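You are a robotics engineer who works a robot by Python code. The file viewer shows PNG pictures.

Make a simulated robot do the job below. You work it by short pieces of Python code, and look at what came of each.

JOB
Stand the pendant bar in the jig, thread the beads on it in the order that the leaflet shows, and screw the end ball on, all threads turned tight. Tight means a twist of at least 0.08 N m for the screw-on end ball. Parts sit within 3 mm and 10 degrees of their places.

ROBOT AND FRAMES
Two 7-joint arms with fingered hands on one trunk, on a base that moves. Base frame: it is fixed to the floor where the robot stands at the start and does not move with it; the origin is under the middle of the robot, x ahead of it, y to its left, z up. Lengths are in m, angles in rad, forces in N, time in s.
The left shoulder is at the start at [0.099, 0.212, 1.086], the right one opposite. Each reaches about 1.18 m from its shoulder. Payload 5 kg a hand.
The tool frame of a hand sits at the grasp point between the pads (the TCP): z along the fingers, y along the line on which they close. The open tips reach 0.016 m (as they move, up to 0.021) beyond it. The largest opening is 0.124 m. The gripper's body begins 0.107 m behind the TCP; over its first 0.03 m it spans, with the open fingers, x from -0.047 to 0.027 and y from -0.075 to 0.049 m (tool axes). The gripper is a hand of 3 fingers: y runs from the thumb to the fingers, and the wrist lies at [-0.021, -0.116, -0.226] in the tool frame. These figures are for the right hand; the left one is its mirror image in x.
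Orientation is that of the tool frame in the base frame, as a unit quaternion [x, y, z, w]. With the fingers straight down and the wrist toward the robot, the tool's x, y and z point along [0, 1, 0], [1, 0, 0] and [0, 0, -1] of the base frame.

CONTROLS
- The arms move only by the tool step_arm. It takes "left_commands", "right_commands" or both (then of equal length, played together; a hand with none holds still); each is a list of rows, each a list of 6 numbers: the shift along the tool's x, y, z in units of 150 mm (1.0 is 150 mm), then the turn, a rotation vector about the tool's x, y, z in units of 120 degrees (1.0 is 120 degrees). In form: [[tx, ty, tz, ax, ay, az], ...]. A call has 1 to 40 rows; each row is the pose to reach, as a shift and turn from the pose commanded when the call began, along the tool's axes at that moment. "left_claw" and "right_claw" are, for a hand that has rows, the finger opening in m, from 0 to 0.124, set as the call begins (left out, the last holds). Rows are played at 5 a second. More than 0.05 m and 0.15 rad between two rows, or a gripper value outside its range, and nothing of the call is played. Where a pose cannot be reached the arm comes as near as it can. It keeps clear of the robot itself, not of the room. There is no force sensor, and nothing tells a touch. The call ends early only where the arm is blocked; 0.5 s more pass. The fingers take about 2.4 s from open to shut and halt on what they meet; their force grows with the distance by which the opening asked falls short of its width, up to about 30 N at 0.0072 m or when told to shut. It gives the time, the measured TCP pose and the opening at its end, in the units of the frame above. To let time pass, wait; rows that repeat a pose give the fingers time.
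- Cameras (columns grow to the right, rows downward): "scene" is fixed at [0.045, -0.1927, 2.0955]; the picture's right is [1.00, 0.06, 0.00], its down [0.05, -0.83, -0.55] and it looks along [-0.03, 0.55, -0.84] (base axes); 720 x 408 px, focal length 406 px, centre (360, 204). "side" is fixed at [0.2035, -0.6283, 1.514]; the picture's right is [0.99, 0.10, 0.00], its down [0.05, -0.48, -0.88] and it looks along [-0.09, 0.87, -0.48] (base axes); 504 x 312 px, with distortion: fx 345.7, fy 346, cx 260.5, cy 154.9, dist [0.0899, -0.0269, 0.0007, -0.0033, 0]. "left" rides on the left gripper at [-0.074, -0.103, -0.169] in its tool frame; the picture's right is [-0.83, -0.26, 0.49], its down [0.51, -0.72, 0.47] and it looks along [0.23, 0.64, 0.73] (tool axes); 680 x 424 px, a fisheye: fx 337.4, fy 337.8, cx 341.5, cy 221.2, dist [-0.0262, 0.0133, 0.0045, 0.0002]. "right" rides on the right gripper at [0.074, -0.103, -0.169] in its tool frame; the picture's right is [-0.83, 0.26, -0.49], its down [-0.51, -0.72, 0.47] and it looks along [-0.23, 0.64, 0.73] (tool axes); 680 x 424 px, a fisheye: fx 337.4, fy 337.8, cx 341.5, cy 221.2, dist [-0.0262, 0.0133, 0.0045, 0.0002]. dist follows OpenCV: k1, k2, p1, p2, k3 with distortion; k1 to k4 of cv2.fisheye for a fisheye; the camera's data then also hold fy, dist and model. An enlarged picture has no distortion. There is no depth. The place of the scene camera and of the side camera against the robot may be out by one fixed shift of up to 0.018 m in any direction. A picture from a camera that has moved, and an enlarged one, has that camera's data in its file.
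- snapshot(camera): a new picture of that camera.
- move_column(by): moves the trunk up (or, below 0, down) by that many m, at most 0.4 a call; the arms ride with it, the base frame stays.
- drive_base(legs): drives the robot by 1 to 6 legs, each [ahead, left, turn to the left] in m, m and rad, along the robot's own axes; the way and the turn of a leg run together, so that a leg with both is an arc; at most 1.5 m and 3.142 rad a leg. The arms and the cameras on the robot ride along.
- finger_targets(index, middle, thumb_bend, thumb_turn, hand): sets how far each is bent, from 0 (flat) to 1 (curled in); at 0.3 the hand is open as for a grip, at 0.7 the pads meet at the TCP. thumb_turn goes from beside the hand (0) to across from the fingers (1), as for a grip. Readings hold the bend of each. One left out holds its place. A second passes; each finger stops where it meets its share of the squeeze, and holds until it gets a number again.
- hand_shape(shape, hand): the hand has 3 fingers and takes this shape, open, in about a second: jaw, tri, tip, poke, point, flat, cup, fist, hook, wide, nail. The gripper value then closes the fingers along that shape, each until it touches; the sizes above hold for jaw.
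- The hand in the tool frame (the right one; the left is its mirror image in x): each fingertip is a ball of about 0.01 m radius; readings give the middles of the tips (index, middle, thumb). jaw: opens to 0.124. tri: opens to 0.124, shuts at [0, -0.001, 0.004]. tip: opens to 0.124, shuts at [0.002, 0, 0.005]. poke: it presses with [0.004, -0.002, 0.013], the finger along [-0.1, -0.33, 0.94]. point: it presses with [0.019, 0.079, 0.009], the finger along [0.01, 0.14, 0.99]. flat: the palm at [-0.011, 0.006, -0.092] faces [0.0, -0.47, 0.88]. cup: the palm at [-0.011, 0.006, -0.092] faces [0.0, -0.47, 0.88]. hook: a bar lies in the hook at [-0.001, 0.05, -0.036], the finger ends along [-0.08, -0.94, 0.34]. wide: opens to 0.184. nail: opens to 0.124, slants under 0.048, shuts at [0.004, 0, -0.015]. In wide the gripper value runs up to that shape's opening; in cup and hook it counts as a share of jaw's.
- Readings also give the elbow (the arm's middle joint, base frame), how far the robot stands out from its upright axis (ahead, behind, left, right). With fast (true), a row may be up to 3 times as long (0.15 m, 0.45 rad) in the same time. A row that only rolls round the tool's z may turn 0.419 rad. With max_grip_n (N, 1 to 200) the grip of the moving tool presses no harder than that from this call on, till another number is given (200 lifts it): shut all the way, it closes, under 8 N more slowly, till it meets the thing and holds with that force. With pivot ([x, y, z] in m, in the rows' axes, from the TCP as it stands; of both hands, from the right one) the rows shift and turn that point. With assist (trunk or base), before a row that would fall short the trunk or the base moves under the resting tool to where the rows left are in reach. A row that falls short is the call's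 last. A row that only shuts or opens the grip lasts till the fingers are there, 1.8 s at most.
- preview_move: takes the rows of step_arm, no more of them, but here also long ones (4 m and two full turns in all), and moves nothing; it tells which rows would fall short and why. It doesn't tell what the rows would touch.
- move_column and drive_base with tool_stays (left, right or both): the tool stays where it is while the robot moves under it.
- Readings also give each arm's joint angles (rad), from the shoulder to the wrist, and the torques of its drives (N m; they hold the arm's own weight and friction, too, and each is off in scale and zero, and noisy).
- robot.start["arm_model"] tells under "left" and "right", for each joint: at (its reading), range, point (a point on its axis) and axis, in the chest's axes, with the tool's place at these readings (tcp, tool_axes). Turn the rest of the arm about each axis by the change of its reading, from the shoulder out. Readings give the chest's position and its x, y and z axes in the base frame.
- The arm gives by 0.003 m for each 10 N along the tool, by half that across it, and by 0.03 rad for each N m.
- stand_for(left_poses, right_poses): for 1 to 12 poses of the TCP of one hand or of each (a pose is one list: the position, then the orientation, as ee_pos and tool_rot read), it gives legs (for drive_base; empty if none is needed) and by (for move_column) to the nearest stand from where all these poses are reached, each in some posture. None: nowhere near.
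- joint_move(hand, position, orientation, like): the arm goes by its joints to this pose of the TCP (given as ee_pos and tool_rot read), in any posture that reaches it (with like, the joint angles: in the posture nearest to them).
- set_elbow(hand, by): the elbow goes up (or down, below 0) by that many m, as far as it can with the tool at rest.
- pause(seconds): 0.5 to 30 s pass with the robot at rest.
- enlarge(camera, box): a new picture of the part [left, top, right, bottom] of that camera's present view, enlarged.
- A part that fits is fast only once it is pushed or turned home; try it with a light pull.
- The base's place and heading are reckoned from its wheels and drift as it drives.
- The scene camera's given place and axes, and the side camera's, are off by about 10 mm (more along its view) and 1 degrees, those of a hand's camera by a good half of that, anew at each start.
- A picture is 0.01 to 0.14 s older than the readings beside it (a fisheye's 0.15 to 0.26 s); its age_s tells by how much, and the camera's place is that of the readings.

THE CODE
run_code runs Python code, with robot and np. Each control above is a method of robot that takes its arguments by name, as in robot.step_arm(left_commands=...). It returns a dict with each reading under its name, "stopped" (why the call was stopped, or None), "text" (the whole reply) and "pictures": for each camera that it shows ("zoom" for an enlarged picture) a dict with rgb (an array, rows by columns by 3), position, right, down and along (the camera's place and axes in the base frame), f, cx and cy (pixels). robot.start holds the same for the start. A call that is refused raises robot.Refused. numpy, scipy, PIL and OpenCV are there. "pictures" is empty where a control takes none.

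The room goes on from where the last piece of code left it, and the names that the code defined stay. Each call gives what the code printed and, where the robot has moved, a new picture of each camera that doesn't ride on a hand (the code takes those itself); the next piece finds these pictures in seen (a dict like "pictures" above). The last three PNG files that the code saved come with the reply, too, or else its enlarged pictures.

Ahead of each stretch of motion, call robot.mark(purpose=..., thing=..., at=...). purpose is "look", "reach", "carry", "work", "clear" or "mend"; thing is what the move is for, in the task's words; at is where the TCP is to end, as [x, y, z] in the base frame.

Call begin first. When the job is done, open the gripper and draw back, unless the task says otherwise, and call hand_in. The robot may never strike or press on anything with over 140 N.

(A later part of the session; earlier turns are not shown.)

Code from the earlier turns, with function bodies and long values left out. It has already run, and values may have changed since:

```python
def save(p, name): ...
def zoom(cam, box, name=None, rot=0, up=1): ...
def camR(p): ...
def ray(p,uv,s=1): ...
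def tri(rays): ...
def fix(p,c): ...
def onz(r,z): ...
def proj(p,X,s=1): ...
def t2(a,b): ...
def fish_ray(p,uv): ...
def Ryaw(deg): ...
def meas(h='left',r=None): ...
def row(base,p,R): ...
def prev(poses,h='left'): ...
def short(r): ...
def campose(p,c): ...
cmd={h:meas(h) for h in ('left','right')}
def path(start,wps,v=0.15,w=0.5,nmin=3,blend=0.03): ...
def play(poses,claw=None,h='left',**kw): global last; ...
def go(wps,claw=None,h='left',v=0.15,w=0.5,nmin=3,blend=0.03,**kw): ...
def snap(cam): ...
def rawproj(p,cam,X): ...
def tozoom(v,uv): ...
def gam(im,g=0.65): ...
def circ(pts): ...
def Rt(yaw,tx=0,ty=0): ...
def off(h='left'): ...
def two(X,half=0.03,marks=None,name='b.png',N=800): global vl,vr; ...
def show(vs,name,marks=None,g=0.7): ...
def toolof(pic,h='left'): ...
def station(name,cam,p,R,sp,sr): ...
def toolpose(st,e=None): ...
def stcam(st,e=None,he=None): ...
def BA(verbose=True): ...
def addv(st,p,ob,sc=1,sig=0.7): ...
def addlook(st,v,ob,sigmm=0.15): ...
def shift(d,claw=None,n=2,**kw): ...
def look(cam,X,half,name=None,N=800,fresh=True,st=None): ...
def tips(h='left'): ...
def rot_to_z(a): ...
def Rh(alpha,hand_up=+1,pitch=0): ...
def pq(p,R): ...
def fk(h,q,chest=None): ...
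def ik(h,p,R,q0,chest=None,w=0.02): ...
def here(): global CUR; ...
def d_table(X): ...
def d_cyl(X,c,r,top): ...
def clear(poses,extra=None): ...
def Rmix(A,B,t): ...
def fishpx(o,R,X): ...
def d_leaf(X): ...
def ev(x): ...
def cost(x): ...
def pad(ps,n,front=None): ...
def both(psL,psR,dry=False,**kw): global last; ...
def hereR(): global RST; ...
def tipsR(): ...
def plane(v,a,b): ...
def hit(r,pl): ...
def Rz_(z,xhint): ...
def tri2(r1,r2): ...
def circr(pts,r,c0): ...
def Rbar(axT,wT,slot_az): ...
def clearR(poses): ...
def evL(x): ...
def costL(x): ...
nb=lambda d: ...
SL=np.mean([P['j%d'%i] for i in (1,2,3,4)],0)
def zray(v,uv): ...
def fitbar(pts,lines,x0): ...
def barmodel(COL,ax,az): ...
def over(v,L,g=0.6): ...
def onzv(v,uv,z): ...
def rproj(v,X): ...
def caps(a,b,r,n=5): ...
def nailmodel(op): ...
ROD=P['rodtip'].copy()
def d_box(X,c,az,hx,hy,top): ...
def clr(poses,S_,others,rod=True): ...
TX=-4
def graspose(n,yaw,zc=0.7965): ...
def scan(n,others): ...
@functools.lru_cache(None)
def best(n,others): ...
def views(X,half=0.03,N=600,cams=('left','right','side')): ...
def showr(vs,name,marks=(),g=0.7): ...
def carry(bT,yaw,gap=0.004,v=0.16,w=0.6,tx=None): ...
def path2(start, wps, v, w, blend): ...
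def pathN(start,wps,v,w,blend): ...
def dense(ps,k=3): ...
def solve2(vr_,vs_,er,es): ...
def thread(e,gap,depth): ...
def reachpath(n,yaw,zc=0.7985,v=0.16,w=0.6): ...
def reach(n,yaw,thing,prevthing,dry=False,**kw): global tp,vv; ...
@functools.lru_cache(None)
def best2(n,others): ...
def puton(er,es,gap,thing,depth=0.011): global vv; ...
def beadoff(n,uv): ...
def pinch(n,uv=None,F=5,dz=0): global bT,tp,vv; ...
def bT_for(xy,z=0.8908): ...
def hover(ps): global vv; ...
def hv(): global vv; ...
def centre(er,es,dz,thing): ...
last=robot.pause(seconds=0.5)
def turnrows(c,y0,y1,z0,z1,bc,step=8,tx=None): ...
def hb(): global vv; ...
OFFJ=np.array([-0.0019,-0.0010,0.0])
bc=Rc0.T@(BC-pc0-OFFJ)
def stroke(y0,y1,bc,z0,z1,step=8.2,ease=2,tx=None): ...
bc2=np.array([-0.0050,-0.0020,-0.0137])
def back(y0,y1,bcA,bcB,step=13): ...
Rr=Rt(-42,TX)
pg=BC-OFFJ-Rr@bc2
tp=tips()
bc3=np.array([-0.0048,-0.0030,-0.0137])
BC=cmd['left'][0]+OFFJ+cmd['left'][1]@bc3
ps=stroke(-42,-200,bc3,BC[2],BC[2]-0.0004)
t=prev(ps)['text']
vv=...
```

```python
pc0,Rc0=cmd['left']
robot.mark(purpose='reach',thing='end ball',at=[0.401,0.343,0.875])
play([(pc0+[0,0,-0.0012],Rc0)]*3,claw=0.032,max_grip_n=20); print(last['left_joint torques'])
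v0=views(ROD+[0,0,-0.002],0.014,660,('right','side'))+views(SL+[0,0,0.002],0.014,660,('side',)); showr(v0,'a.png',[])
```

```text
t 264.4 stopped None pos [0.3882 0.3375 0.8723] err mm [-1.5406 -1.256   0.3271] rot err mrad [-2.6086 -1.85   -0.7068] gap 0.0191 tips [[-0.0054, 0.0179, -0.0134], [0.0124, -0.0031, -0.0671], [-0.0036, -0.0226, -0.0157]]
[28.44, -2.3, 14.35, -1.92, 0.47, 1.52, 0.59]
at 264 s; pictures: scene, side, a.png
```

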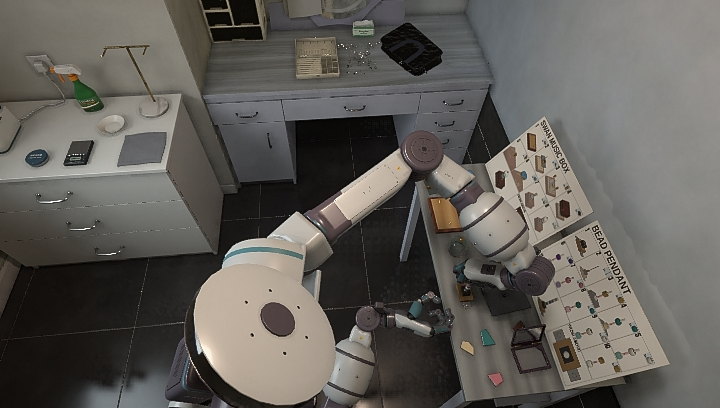

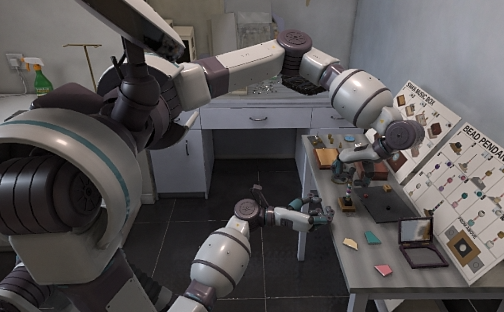

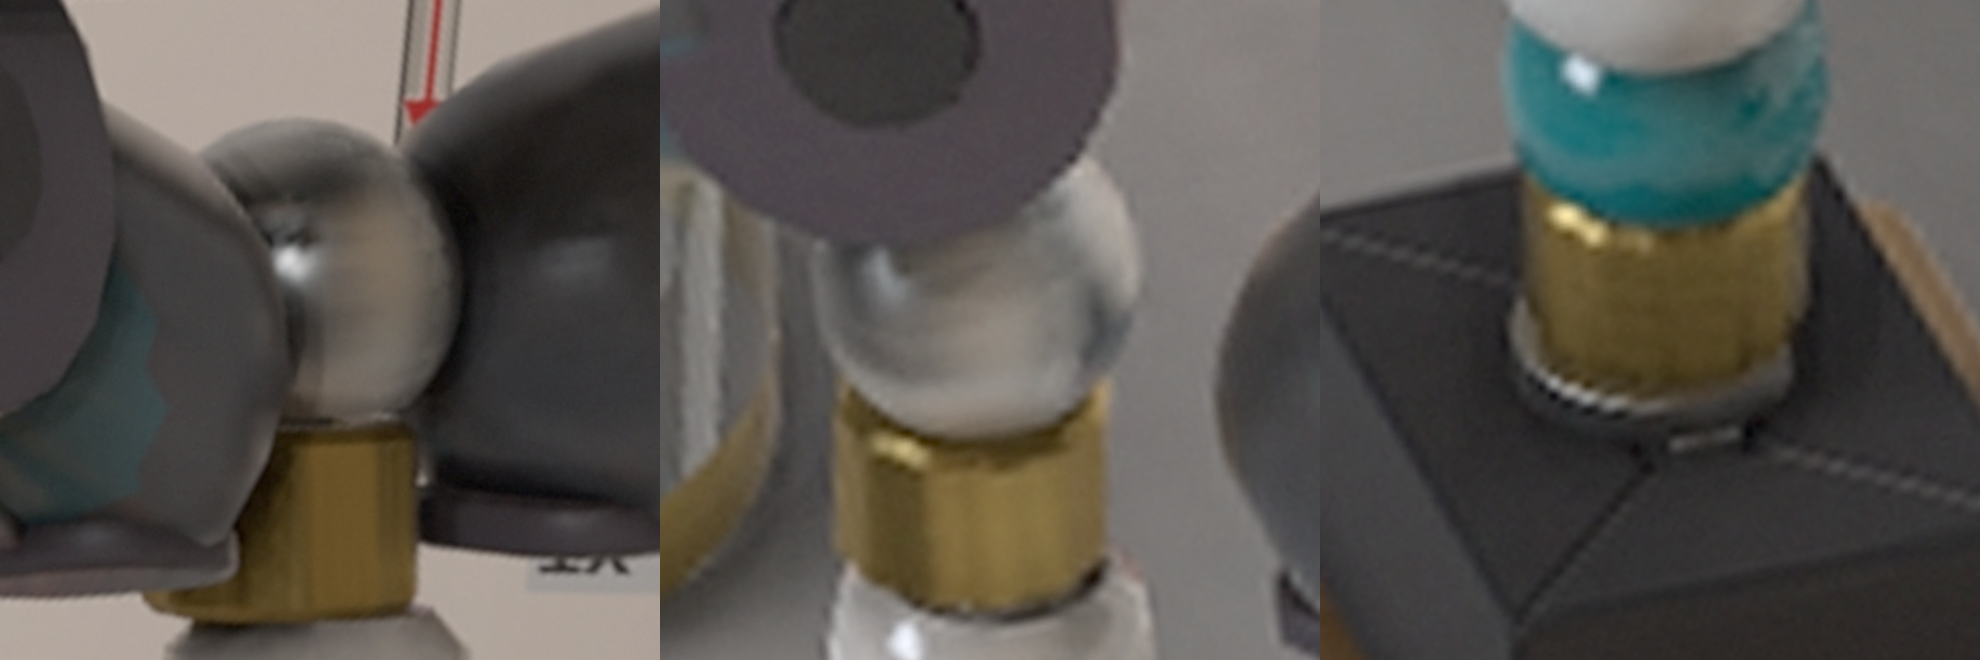

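```python
last=robot.pause(seconds=0.5); print(last['left_finger_gap'],last['left_joint torques'])
v0=views(ROD+[0,0,-0.003],0.012,660,('right','side'))+views(SL+[0,0,0.002],0.014,660,('side',)); showr(v0,'a.png',[])
showr(views(ROD+[0,0,-0.035],0.052,800,('right','side')),'b.png',[ROD])
```

```text
0.0322 [28.46, -2.55, 13.73, -2.06, 0.57, 1.5, 0.58]
at 265 s; pictures: scene, side, a.png, b.png
```

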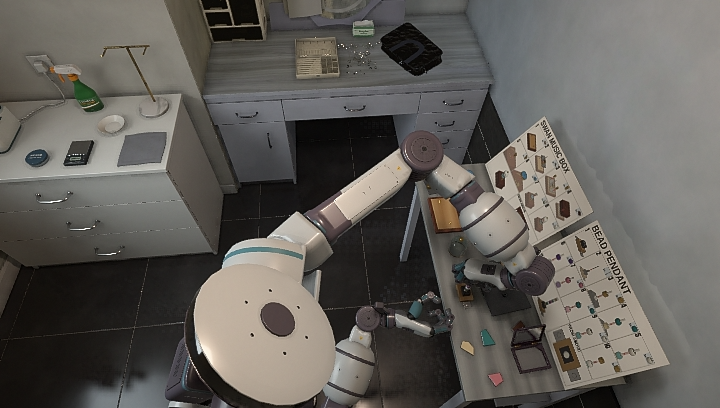

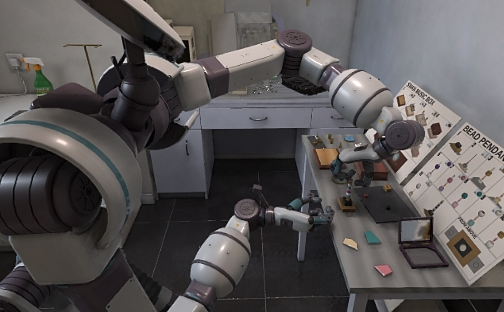

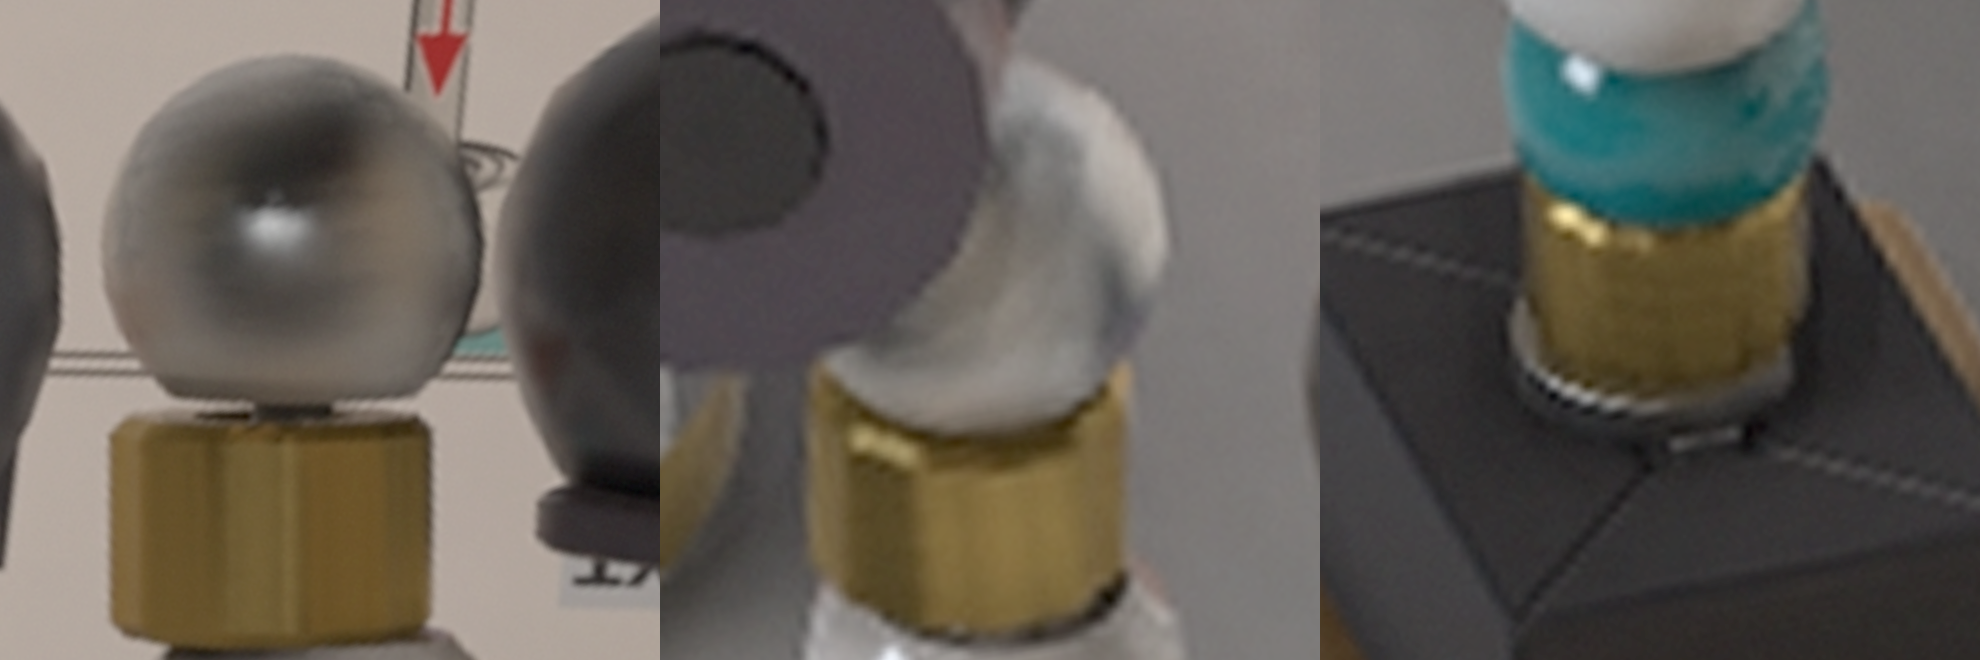

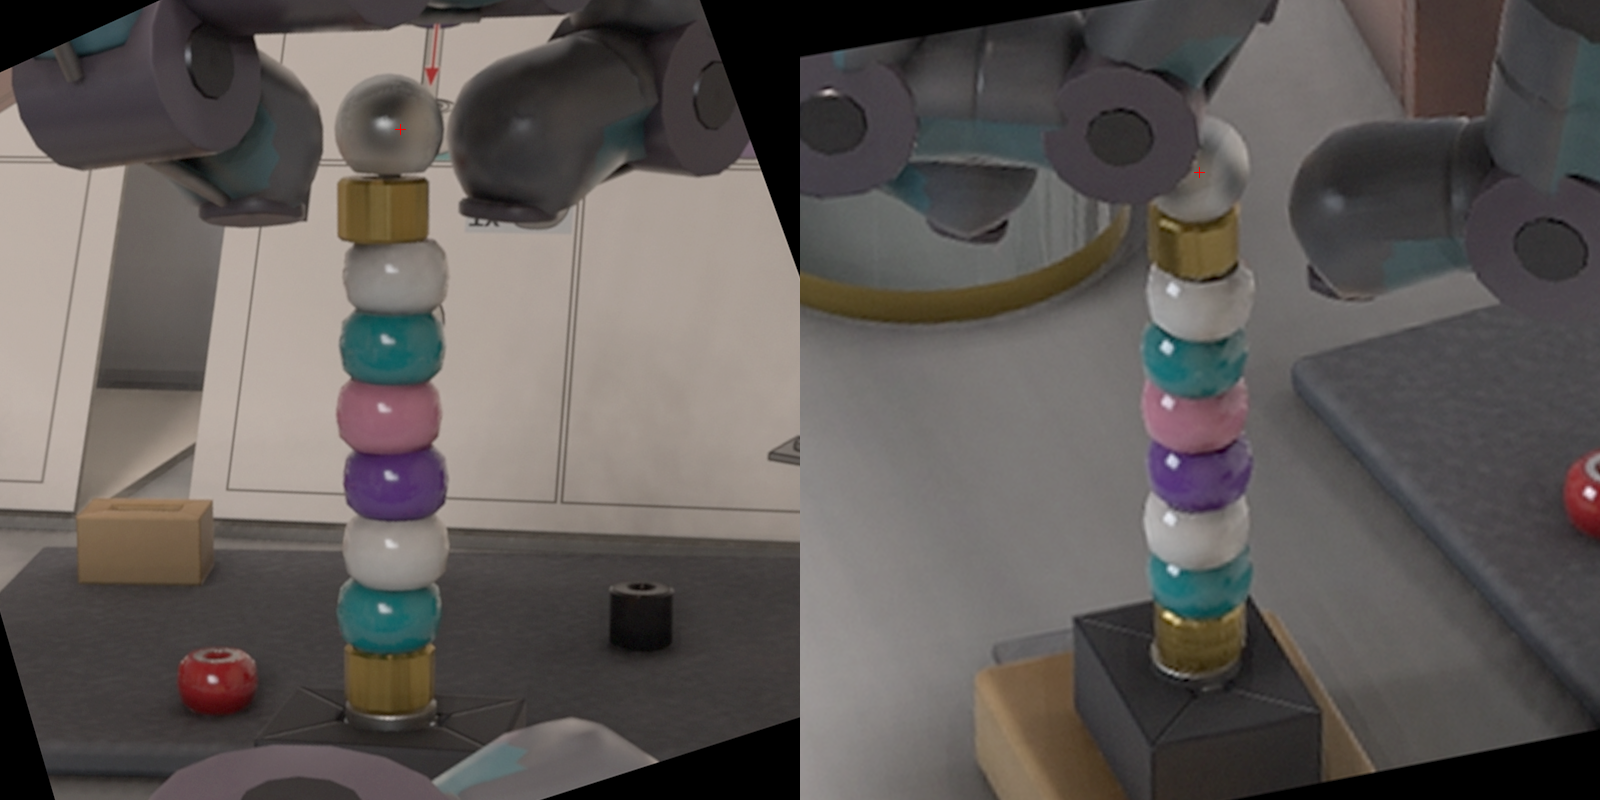

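```python
r1=robot.snapshot(camera='side'); print([k for k in r1], r1['text'][:300])
r2=robot.preview_move(left_commands=[[0,0,0,0,0,0]]); print([k for k in r2])
print(r2.get('left_joint torques'),robot.preview_move(left_commands=[[0,0,0,0,0,0]]).get('left_joint torques'))
print(last['text'][:1500])
```

```text
['stopped', 'text', 'taken', 'pictures'] taken
['stopped', 'text', 'every row is in reach', 'left fingertips at the last pose, as now bent (base frame)', 'pictures']
None None
clock: 265.0
left_ee_pos: [0.3882, 0.3375, 0.8723]
left_tool_rot: [-0.573, 0.819, 0.027, -0.02]
left_finger_gap: 0.0322
left_shape: nail
left_bend: [0.71, 0.93, 0.5, 1.0]
left_fingertips: [[-0.0042, 0.0267, -0.0137], [0.0129, -0.0034, -0.0568], [-0.0033, -0.0275, -0.0157]]
left_joint angles: [2.318, 0.819, -2.07, 1.648, -1.161, 1.873, 0.417]
left_joint torques: [28.46, -2.55, 13.73, -2.06, 0.57, 1.5, 0.58]
left_elbow: [0.1793, 0.5391, 1.2422]
right_ee_pos: [0.3188, 0.2852, 0.8311]
right_tool_rot: [0.642, 0.192, 0.685, -0.286]
right_finger_gap: 0.025
right_shape: nail
right_bend: [0.72, 0.93, 0.5, 1.0]
right_fingertips: [[0.0041, 0.0222, -0.0142], [-0.0135, -0.0045, -0.0569], [0.0021, -0.0233, -0.0174]]
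right_joint angles: [0.698, -0.009, -1.196, 1.784, -1.328, -1.194, 2.997]
right_joint torques: [10.51, -15.71, 1.61, 10.68, -1.33, 0.79, -0.2]
right_elbow: [-0.0784, -0.1759, 0.7142]
trunk travel left (down, up): [-0.379, 0.184]
robot x, y, heading: [-0.2494, 0.0041, -0.009]
stands out: [0.818, 0.277, 0.634, 0.286]
chest position: [-0.1832, 0.0008, 1.1944]
chest axes: [[0.8571, -0.0039, -0.5152], [0.0045, 1.0, 0.0], [0.5152, -0.0023, 0.8571]]
at 265 s; pictures: scene, side
```

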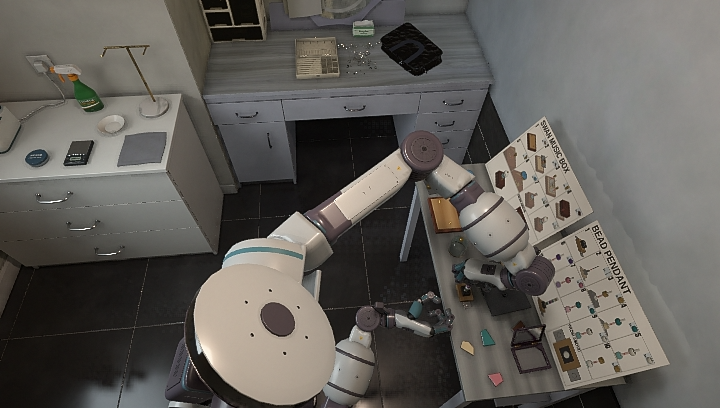

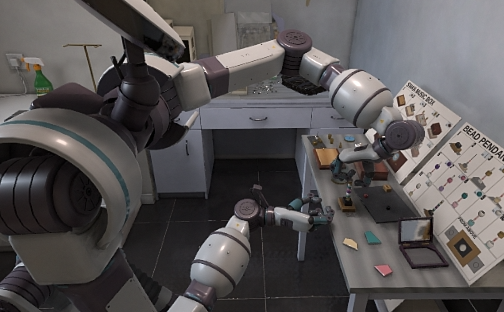

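```python
BC=np.array([0.3940,0.3406,0.8883])
bt=np.array([0.003,-0.002,0.0062])
def pose_at(yaw,b_,dz=0,tx=-3): Rr=Rt(yaw,tx); return (BC+[0,0,dz]-OFFJ-Rr@b_,Rr)
bnow=cmd['left'][1].T@(BC-OFFJ-cmd['left'][0]); print(bnow*1000)
up=[pose_at(-199,bnow+[0,0,0.004],tx=-4),pose_at(-196,bnow+[0,0,0.012],tx=-4),pose_at(-192,bnow+[0.002,0,0.019],tx=-3.5),pose_at(-190,np.array([-0.001,-0.002,0.008]))]
robot.mark(purpose='reach',thing='end ball',at=[float(x) for x in pose_at(-45,bt)[0]])
play(up)
last=robot.hand_shape(shape='tri',hand='left'); print(last['left_fingertips'])
def sweep(y0,y1,bA,bB,step,dz0=0,dz1=0,ease=2):
    n=int(np.ceil(abs(y1-y0)/step))+ease; w_=np.ones(n)
    for k in range(ease): w_[k]=w_[-1-k]=(k+1)/(ease+1)
    return [pose_at(y0+(y1-y0)*t,bA+(bB-bA)*t,dz0+(dz1-dz0)*t) for t in np.cumsum(w_)/w_.sum()]
ps=sweep(-190,-45,np.array([-0.001,-0.002,0.008]),bt,13)
t=prev(ps)['text']; print(len(ps),t.split('\n')[0])
if 'every row' in t:
    play(ps+[ps[-1]]*2,claw=0.028,fast=True,max_grip_n=30); print(last['left_joint torques'],last['left_bend'])
    here()
    vv=views(BC+[0,0,-0.002],0.03,660); tp=tips(); showr(vv,'a.png',[BC]+tp)
    showr(views(ROD+[0,0,-0.003],0.012,660,('right',)),'b.png',[])
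```

```text
[ -4.7791  -3.6646 -16.6232]
t 266.2 stopped None pos [0.3937 0.3409 0.8967] err mm [-0.4718  0.0107  0.3063] rot err mrad [-0.4057  0.2203 -3.9574] gap 0.0321 tips [[-0.0042, 0.0267, -0.0137], [0.0121, -0.0039, -0.0568], [-0.0033, -0.0275, -0.0157]]
[[-0.0105, 0.0663, 0.0055], [0.012, 0.0643, 0.0055], [-0.0027, -0.0708, 0.0029]]
14 every row is in reach
t 270.4 stopped None pos [0.3931 0.3368 0.8941] err mm [-1.8615 -1.4958 -0.4962] rot err mrad [-5.5932  4.0721 -5.234 ] gap 0.0274 tips [[-0.0124, 0.0231, 0.0055], [0.0121, 0.0241, 0.0054], [-0.001, -0.0257, 0.0033]]
[16.5, -9.38, 16.5, -0.05, 0.5, -0.87, 0.53] [0.61, 0.61, 0.61, 1.0]
L82 tool at [0.3928 0.3377 0.8948] read-cmd [-2.3986 -0.7593  0.1942]
at 270 s; pictures: scene, side, a.png, b.png
```

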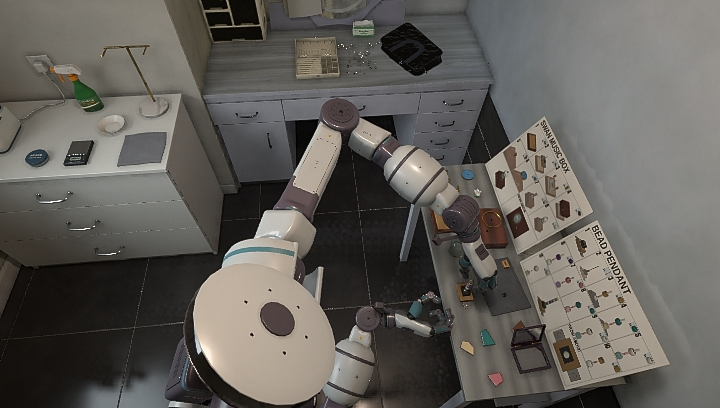

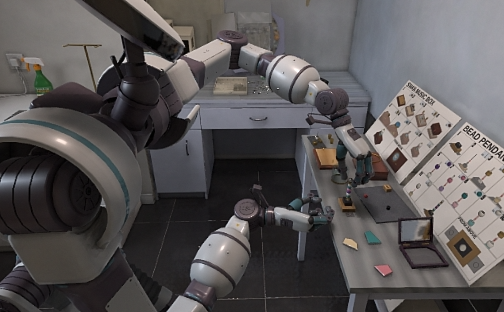

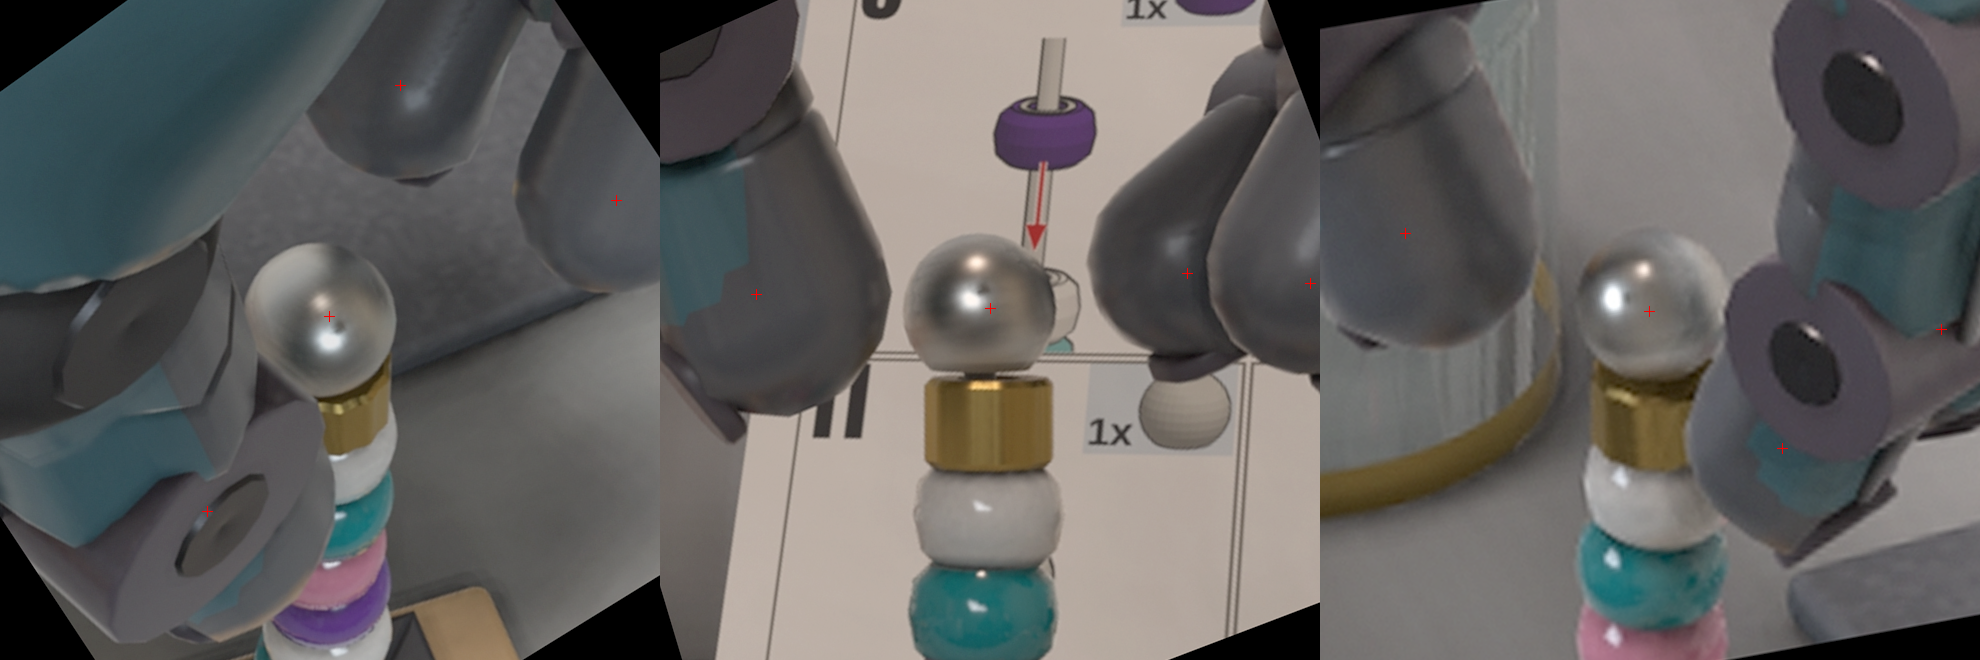

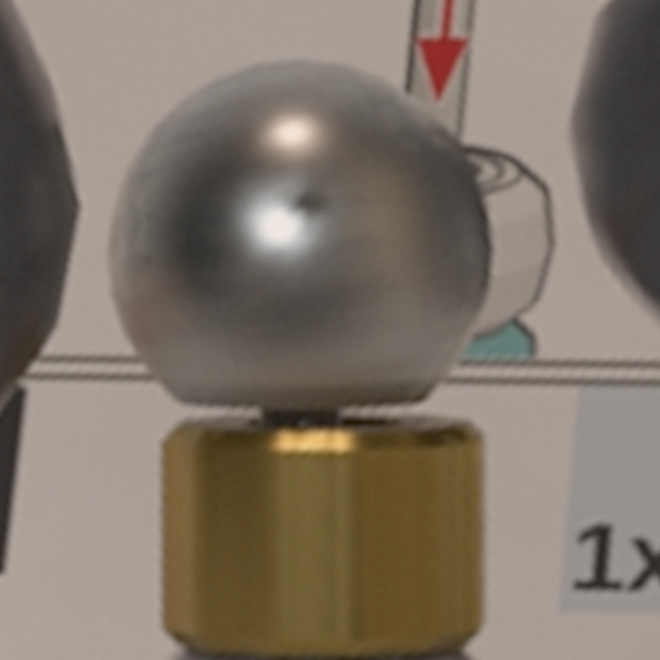

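```python
pT_,RT_=toolpose(CUR); X_=tri([zray(vv[0],(322,319)),zray(vv[2],(332,304))]); print('ball',X_,RT_.T@(X_-pT_)*1000, RT_.T@(onzv(vv[0],(322,319),0.8885)-pT_)*1000)
bt=np.array([0.0,0.0038,0.0062])
q_=pose_at(-45,bt)
robot.mark(purpose='work',thing='end ball',at=[float(x) for x in q_[0]])
pc0=cmd['left'][0]
play([(pc0*0.4+q_[0]*0.6,q_[1]),q_])
play([q_]*6,claw=0.0,max_grip_n=12); print(last['left_joint torques'],last['left_bend'])
here()
vv=views(BC+[0,0,-0.002],0.024,660); tp=tips(); showr(vv,'a.png',[BC]+tp)
showr(views(SL+[0,0,0.002],0.014,500,('right','side')),'b.png',[])
```

```text
ball [0.3941 0.3414 0.8884] [ 3.6531 -2.0324  6.3663] [ 3.3232 -2.3307  6.2081]
t 271.1 stopped None pos [0.3906 0.3433 0.8953] err mm [-2.3872 -1.2128  1.0074] rot err mrad [-4.7749  2.2419 -5.9456] gap 0.0275 tips [[-0.0124, 0.0231, 0.0055], [0.0121, 0.0241, 0.0054], [-0.001, -0.0257, 0.0033]]
t 273.3 stopped None pos [0.3908 0.3431 0.8953] err mm [-2.1872 -1.4128  1.0074] rot err mrad [-4.7749  2.2419 -5.9456] gap 0.0018 tips [[-0.0135, 0.0094, 0.0054], [0.013, 0.0106, 0.0048], [0.0, -0.0099, 0.0028]]
[16.41, -8.39, 16.07, 0.27, 0.57, -0.81, 0.54] [0.7, 0.69, 0.7, 1.0]
L83 tool at [0.3909 0.3438 0.895 ] read-cmd [-2.1166 -0.8936  1.1283]
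at 273 s; pictures: scene, side, a.png, b.png
```

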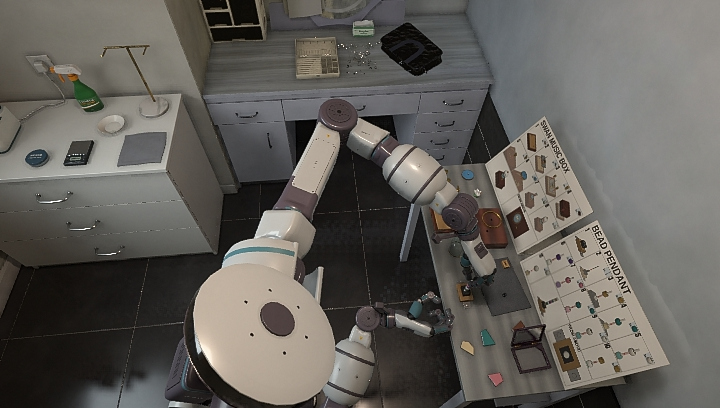

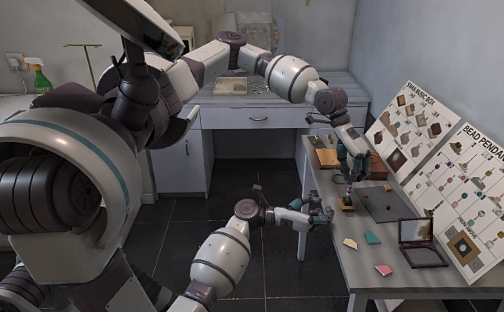

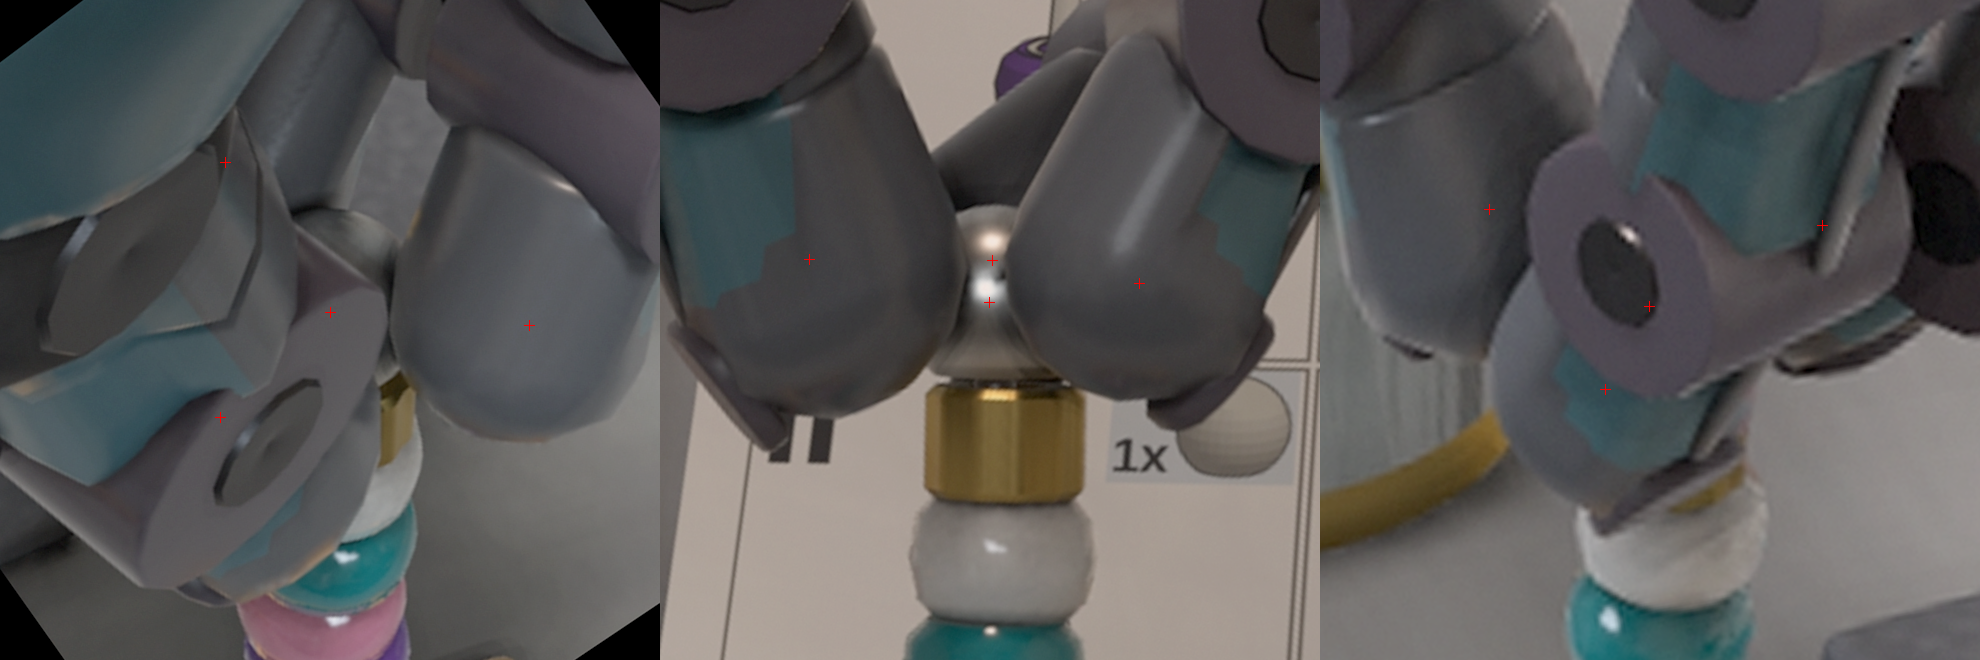

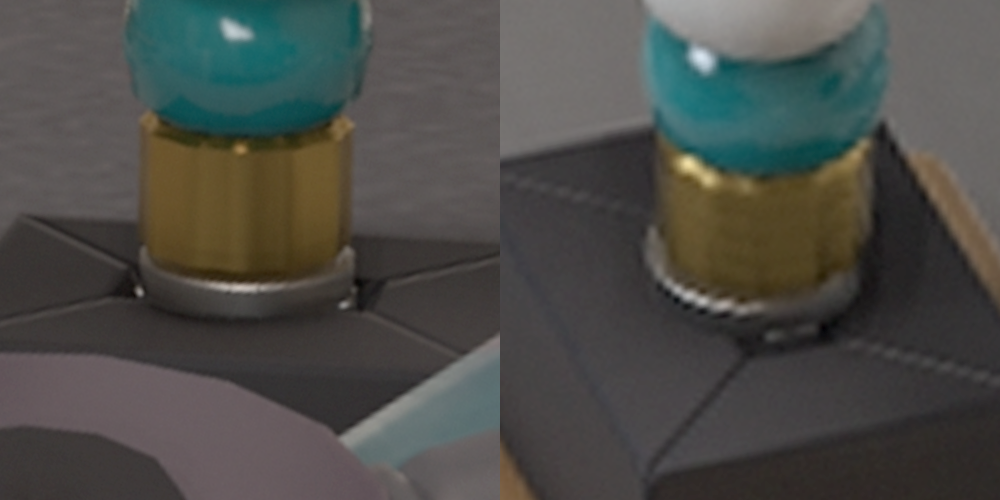

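```python
bt2=np.array([0.0,0.0055,0.0062])
n_=21; w_=np.ones(n_); w_[0]=w_[-1]=1/3; w_[1]=w_[-2]=2/3; u_=np.cumsum(w_)/w_.sum()
ps=[pose_at(-45-155*t,bt+(bt2-bt)*min(1,t*4),-0.0004*t) for t in u_]
t=prev(ps)['text']; print(len(ps),t.split('\n')[0])
def after():
    global vv
    print(last['left_joint torques'],last['left_bend'])
    vv=views(BC+[0,0,-0.002],0.02,660,('right','side'))+views(SL+[0,0,0.002],0.014,660,('side',)); showr(vv,'a.png',[])
if 'every row' in t:
    robot.mark(purpose='work',thing='end ball',at=[float(x) for x in ps[-1][0]])
    play(ps+[ps[-1]]); after()
```

```text
21 every row is in reach
t 278.2 stopped None pos [0.4008 0.3398 0.8945] err mm [-0.5661  0.1895  0.6963] rot err mrad [-0.3378  2.322  -5.1685] gap 0.0014 tips [[-0.0135, 0.0094, 0.0054], [0.0135, 0.0103, 0.0045], [-0.0014, -0.0088, 0.0034]]
[28.17, -2.46, 13.64, -2.66, 0.46, 1.18, 0.6] [0.7, 0.7, 0.71, 1.0]
at 278 s; pictures: scene, side, a.png
```

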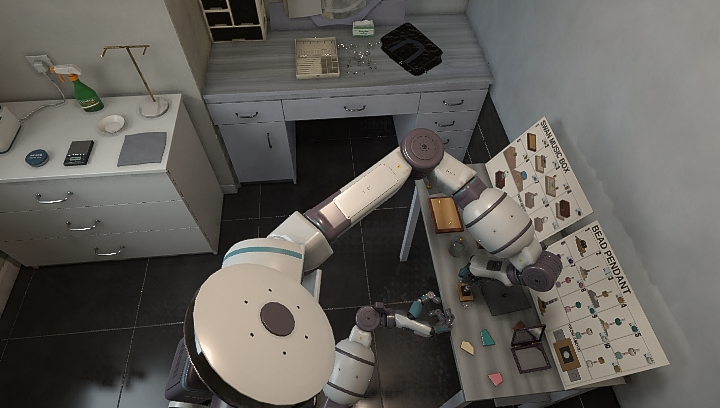

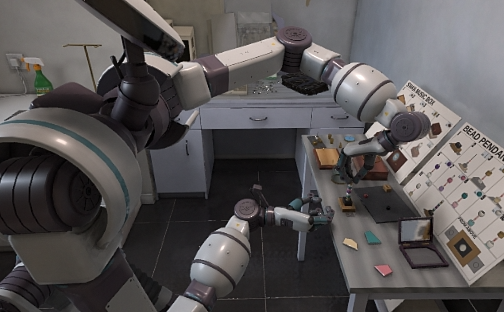

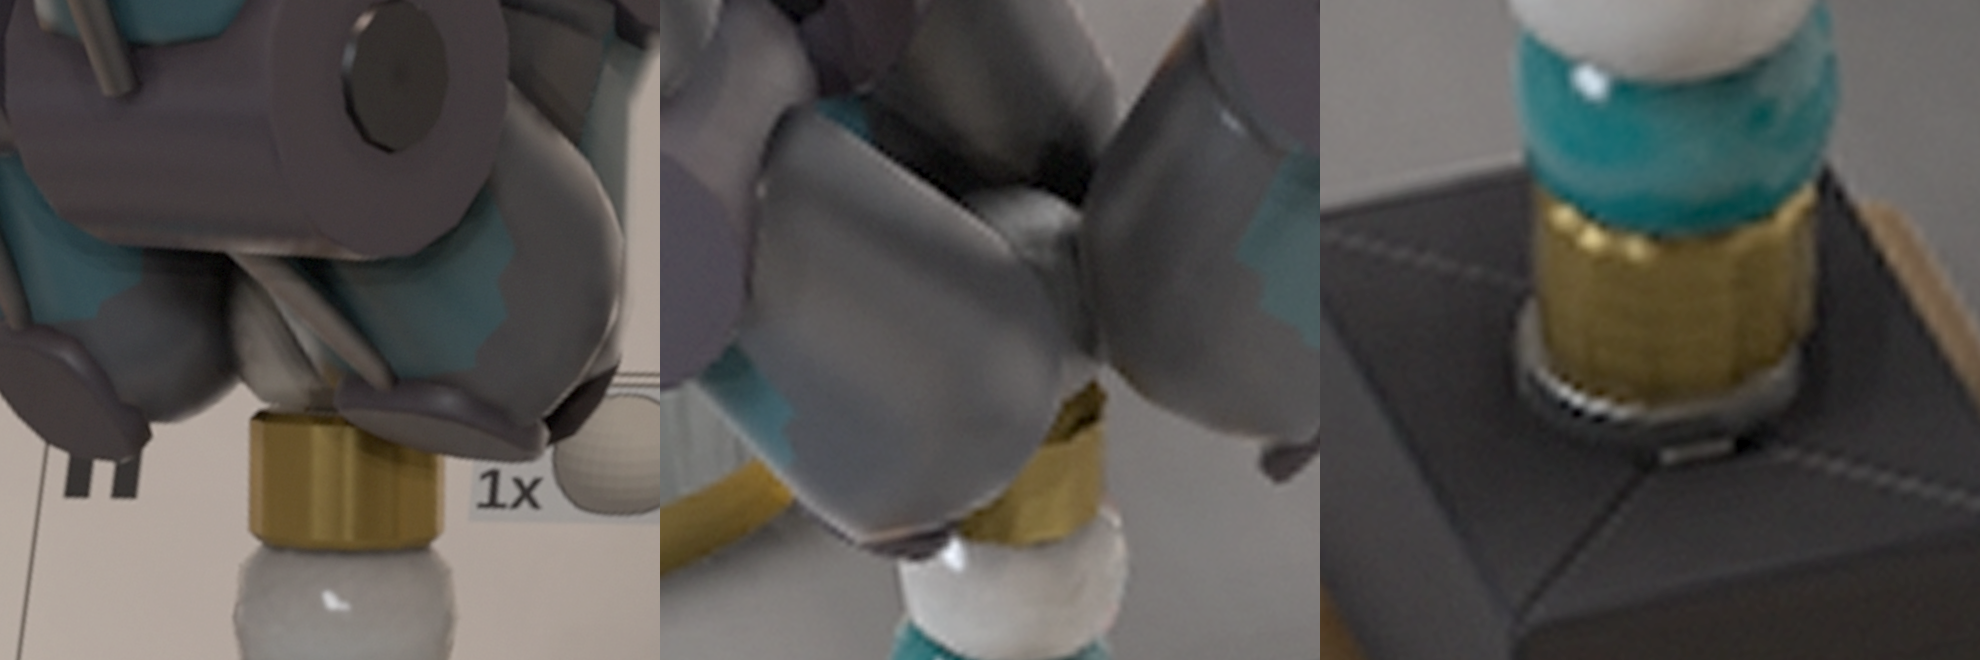

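```python
def regrip(y0=-200,y1=-45):
    ps=sweep(y0,y1,bt2,bt,13)
    t=prev(ps)['text']; print(len(ps),t.split('\n')[0])
    if 'every row' not in t: return
    robot.mark(purpose='reach',thing='end ball',at=[float(x) for x in ps[-1][0]])
    play([cmd['left']]*3,claw=0.026); print(last['left_joint torques'])
    play(ps+[ps[-1]],fast=True); print(last['left_joint torques'])
    showr(views(ROD+[0,0,-0.003],0.012,660,('right',))+views(BC+[0,0,-0.002],0.024,660,('side',))+views(SL+[0,0,0.002],0.014,660,('side',)),'a.png',[])
regrip()
```

```text
14 every row is in reach
t 279.5 stopped None pos [0.4011 0.3399 0.8941] err mm [-0.2661  0.2895  0.2963] rot err mrad [-0.7258 -0.5193 -0.7571] gap 0.0269 tips [[-0.0124, 0.0235, 0.0055], [0.0118, 0.0226, 0.0052], [0.0003, -0.024, 0.0033]]
[28.04, -2.91, 14.43, -2.52, 0.47, 1.46, 0.57]
t 282.8 stopped None pos [0.3908 0.3443 0.8944] err mm [-2.1872 -0.2128  0.1074] rot err mrad [-0.3858  1.9545 -3.2479] gap 0.0266 tips [[-0.0124, 0.0235, 0.0055], [0.0118, 0.0226, 0.0052], [0.0003, -0.024, 0.0033]]
[16.85, -9.44, 16.8, -0.4, 0.48, -0.77, 0.54]
at 283 s; pictures: scene, side, a.png
```

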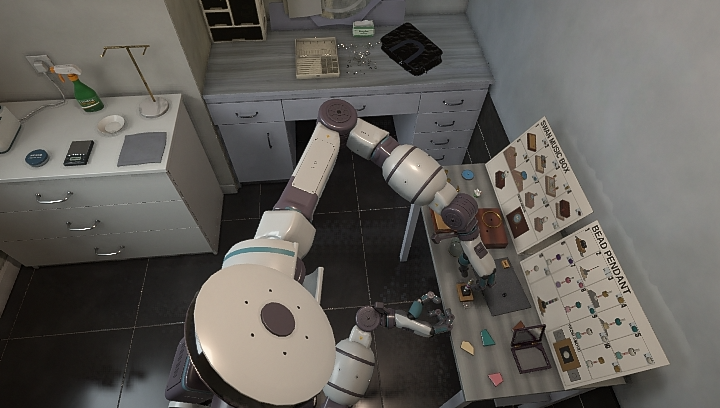

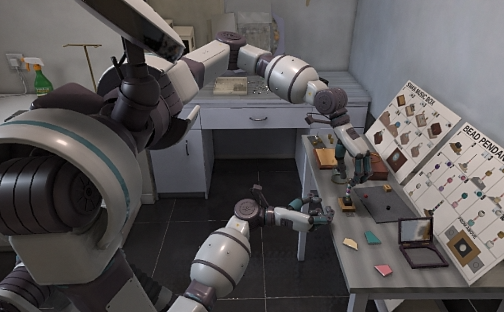

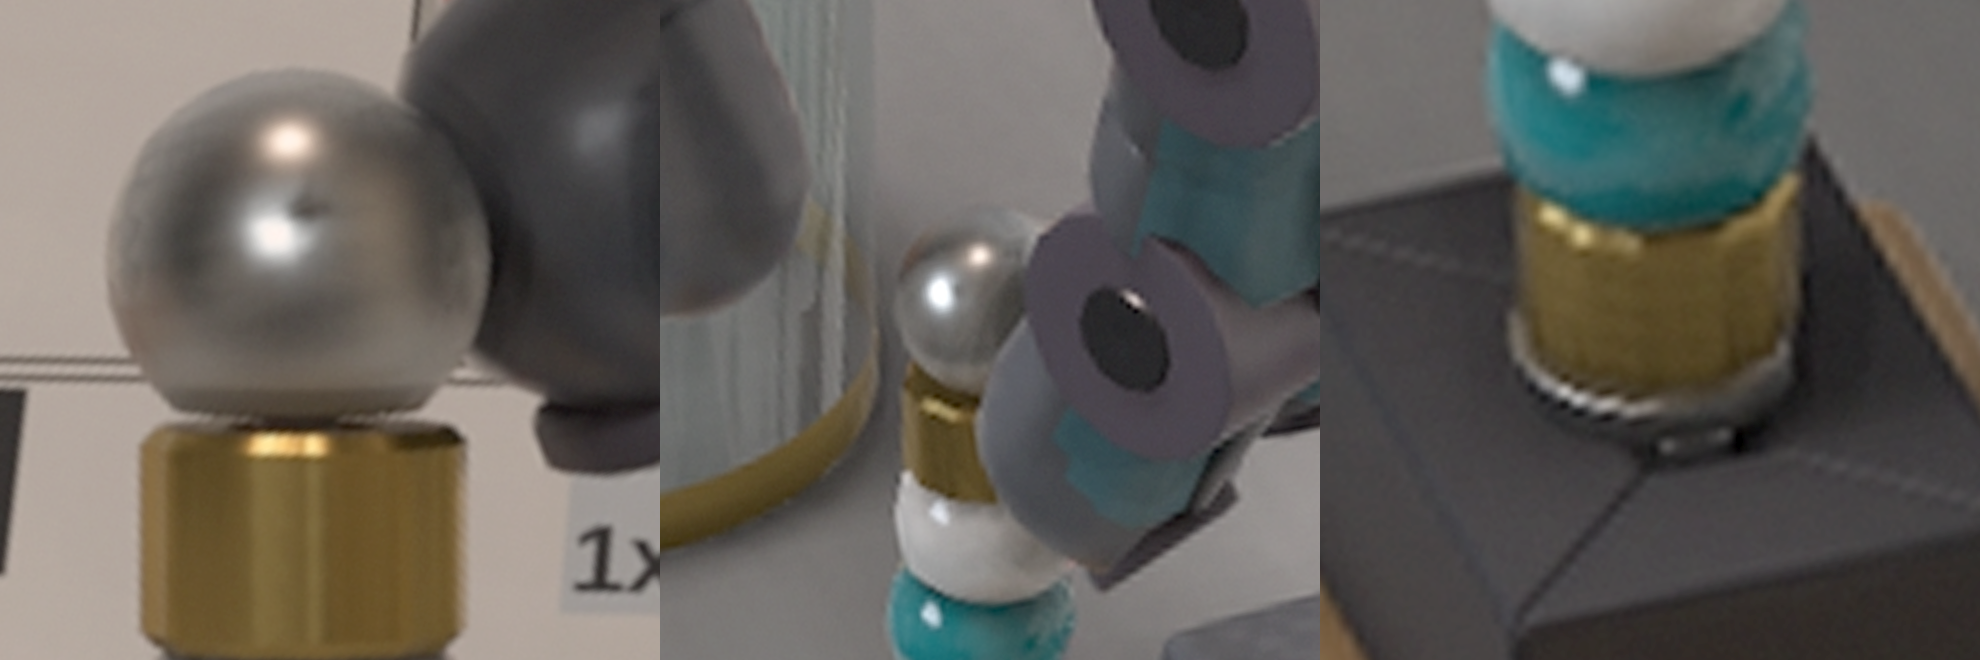

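```python
robot.mark(purpose='work',thing='end ball',at=[float(x) for x in pose_at(-200,bt2)[0]])
play([cmd['left']]*5,claw=0.0,max_grip_n=20); print(last['left_joint torques'],last['left_bend'])
ims=[]; ims2=[]
def seg(y0,y1,bA,bB,dz):
    n_=int(np.ceil(abs(y1-y0)/8.2))+1; w_=np.ones(n_); w_[0]=w_[-1]=0.5; u_=np.cumsum(w_)/w_.sum()
    return [pose_at(y0+(y1-y0)*t,bA+(bB-bA)*t,dz) for t in u_]
y=-45; bA=bt
for y1 in (-100,-150,-200):
    play(seg(y,y1,bA,bt2,-0.0003)); print('   ',y1,last['left_joint torques'],last['left_bend'])
    y=y1; bA=bt2
    ims+=views(SL+[0,0,0.002],0.012,500,('side',)); ims2+=views(BC+[0,0,-0.004],0.02,500,('right',))
    if last['left_joint torques'][6]<0.46: break
showr(ims,'a.png',[]); showr(ims2,'b.png',[])
```

```text
t 284.8 stopped None pos [0.3909 0.3443 0.8943] err mm [-2.0872 -0.2128  0.0074] rot err mrad [-0.3858  1.9545 -3.2479] gap 0.0022 tips [[-0.0126, 0.0099, 0.0049], [0.0129, 0.0029, 0.0031], [-0.0001, -0.0106, 0.0027]]
[16.43, -8.53, 16.14, 0.22, 0.6, -0.75, 0.65] [0.7, 0.72, 0.68, 1.0]
t 286.9 stopped None pos [0.3947 0.348  0.8955] err mm [-2.2101  0.6714  1.5963] rot err mrad [-7.8595  0.0245 -3.673 ] gap 0.0001 tips [[-0.011, 0.0051, 0.0044], [0.0138, -0.0032, 0.0007], [-0.0003, -0.0016, -0.0009]]
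    -100 [21.92, -5.14, 15.72, -0.68, 1.72, 0.31, 0.61] [0.71, 0.73, 0.73, 1.0]
t 289.0 stopped None pos [0.4003 0.3434 0.8951] err mm [-0.6376 -1.1085  1.1963] rot err mrad [-5.0893  0.4752  1.8167] gap 0.0001 tips [[-0.012, 0.0057, 0.0035], [0.0136, -0.0045, 0.0004], [-0.0003, -0.0016, -0.0009]]
    -150 [26.78, -3.34, 14.31, -1.67, 1.23, 1.27, 0.7] [0.71, 0.74, 0.73, 1.0]
t 291.3 stopped None pos [0.3993 0.3393 0.8973] err mm [-2.0661 -0.3105  3.3963] rot err mrad [-4.1663  4.3944 -0.6284] gap 0.0001 tips [[-0.0115, 0.006, 0.0058], [0.0126, -0.0053, 0.0012], [-0.0013, -0.0036, 0.0022]]
    -200 [25.69, -2.46, 11.39, -0.95, 0.7, 1.6, 0.59] [0.7, 0.73, 0.7, 1.0]
at 291 s; pictures: scene, side, a.png, b.png
```

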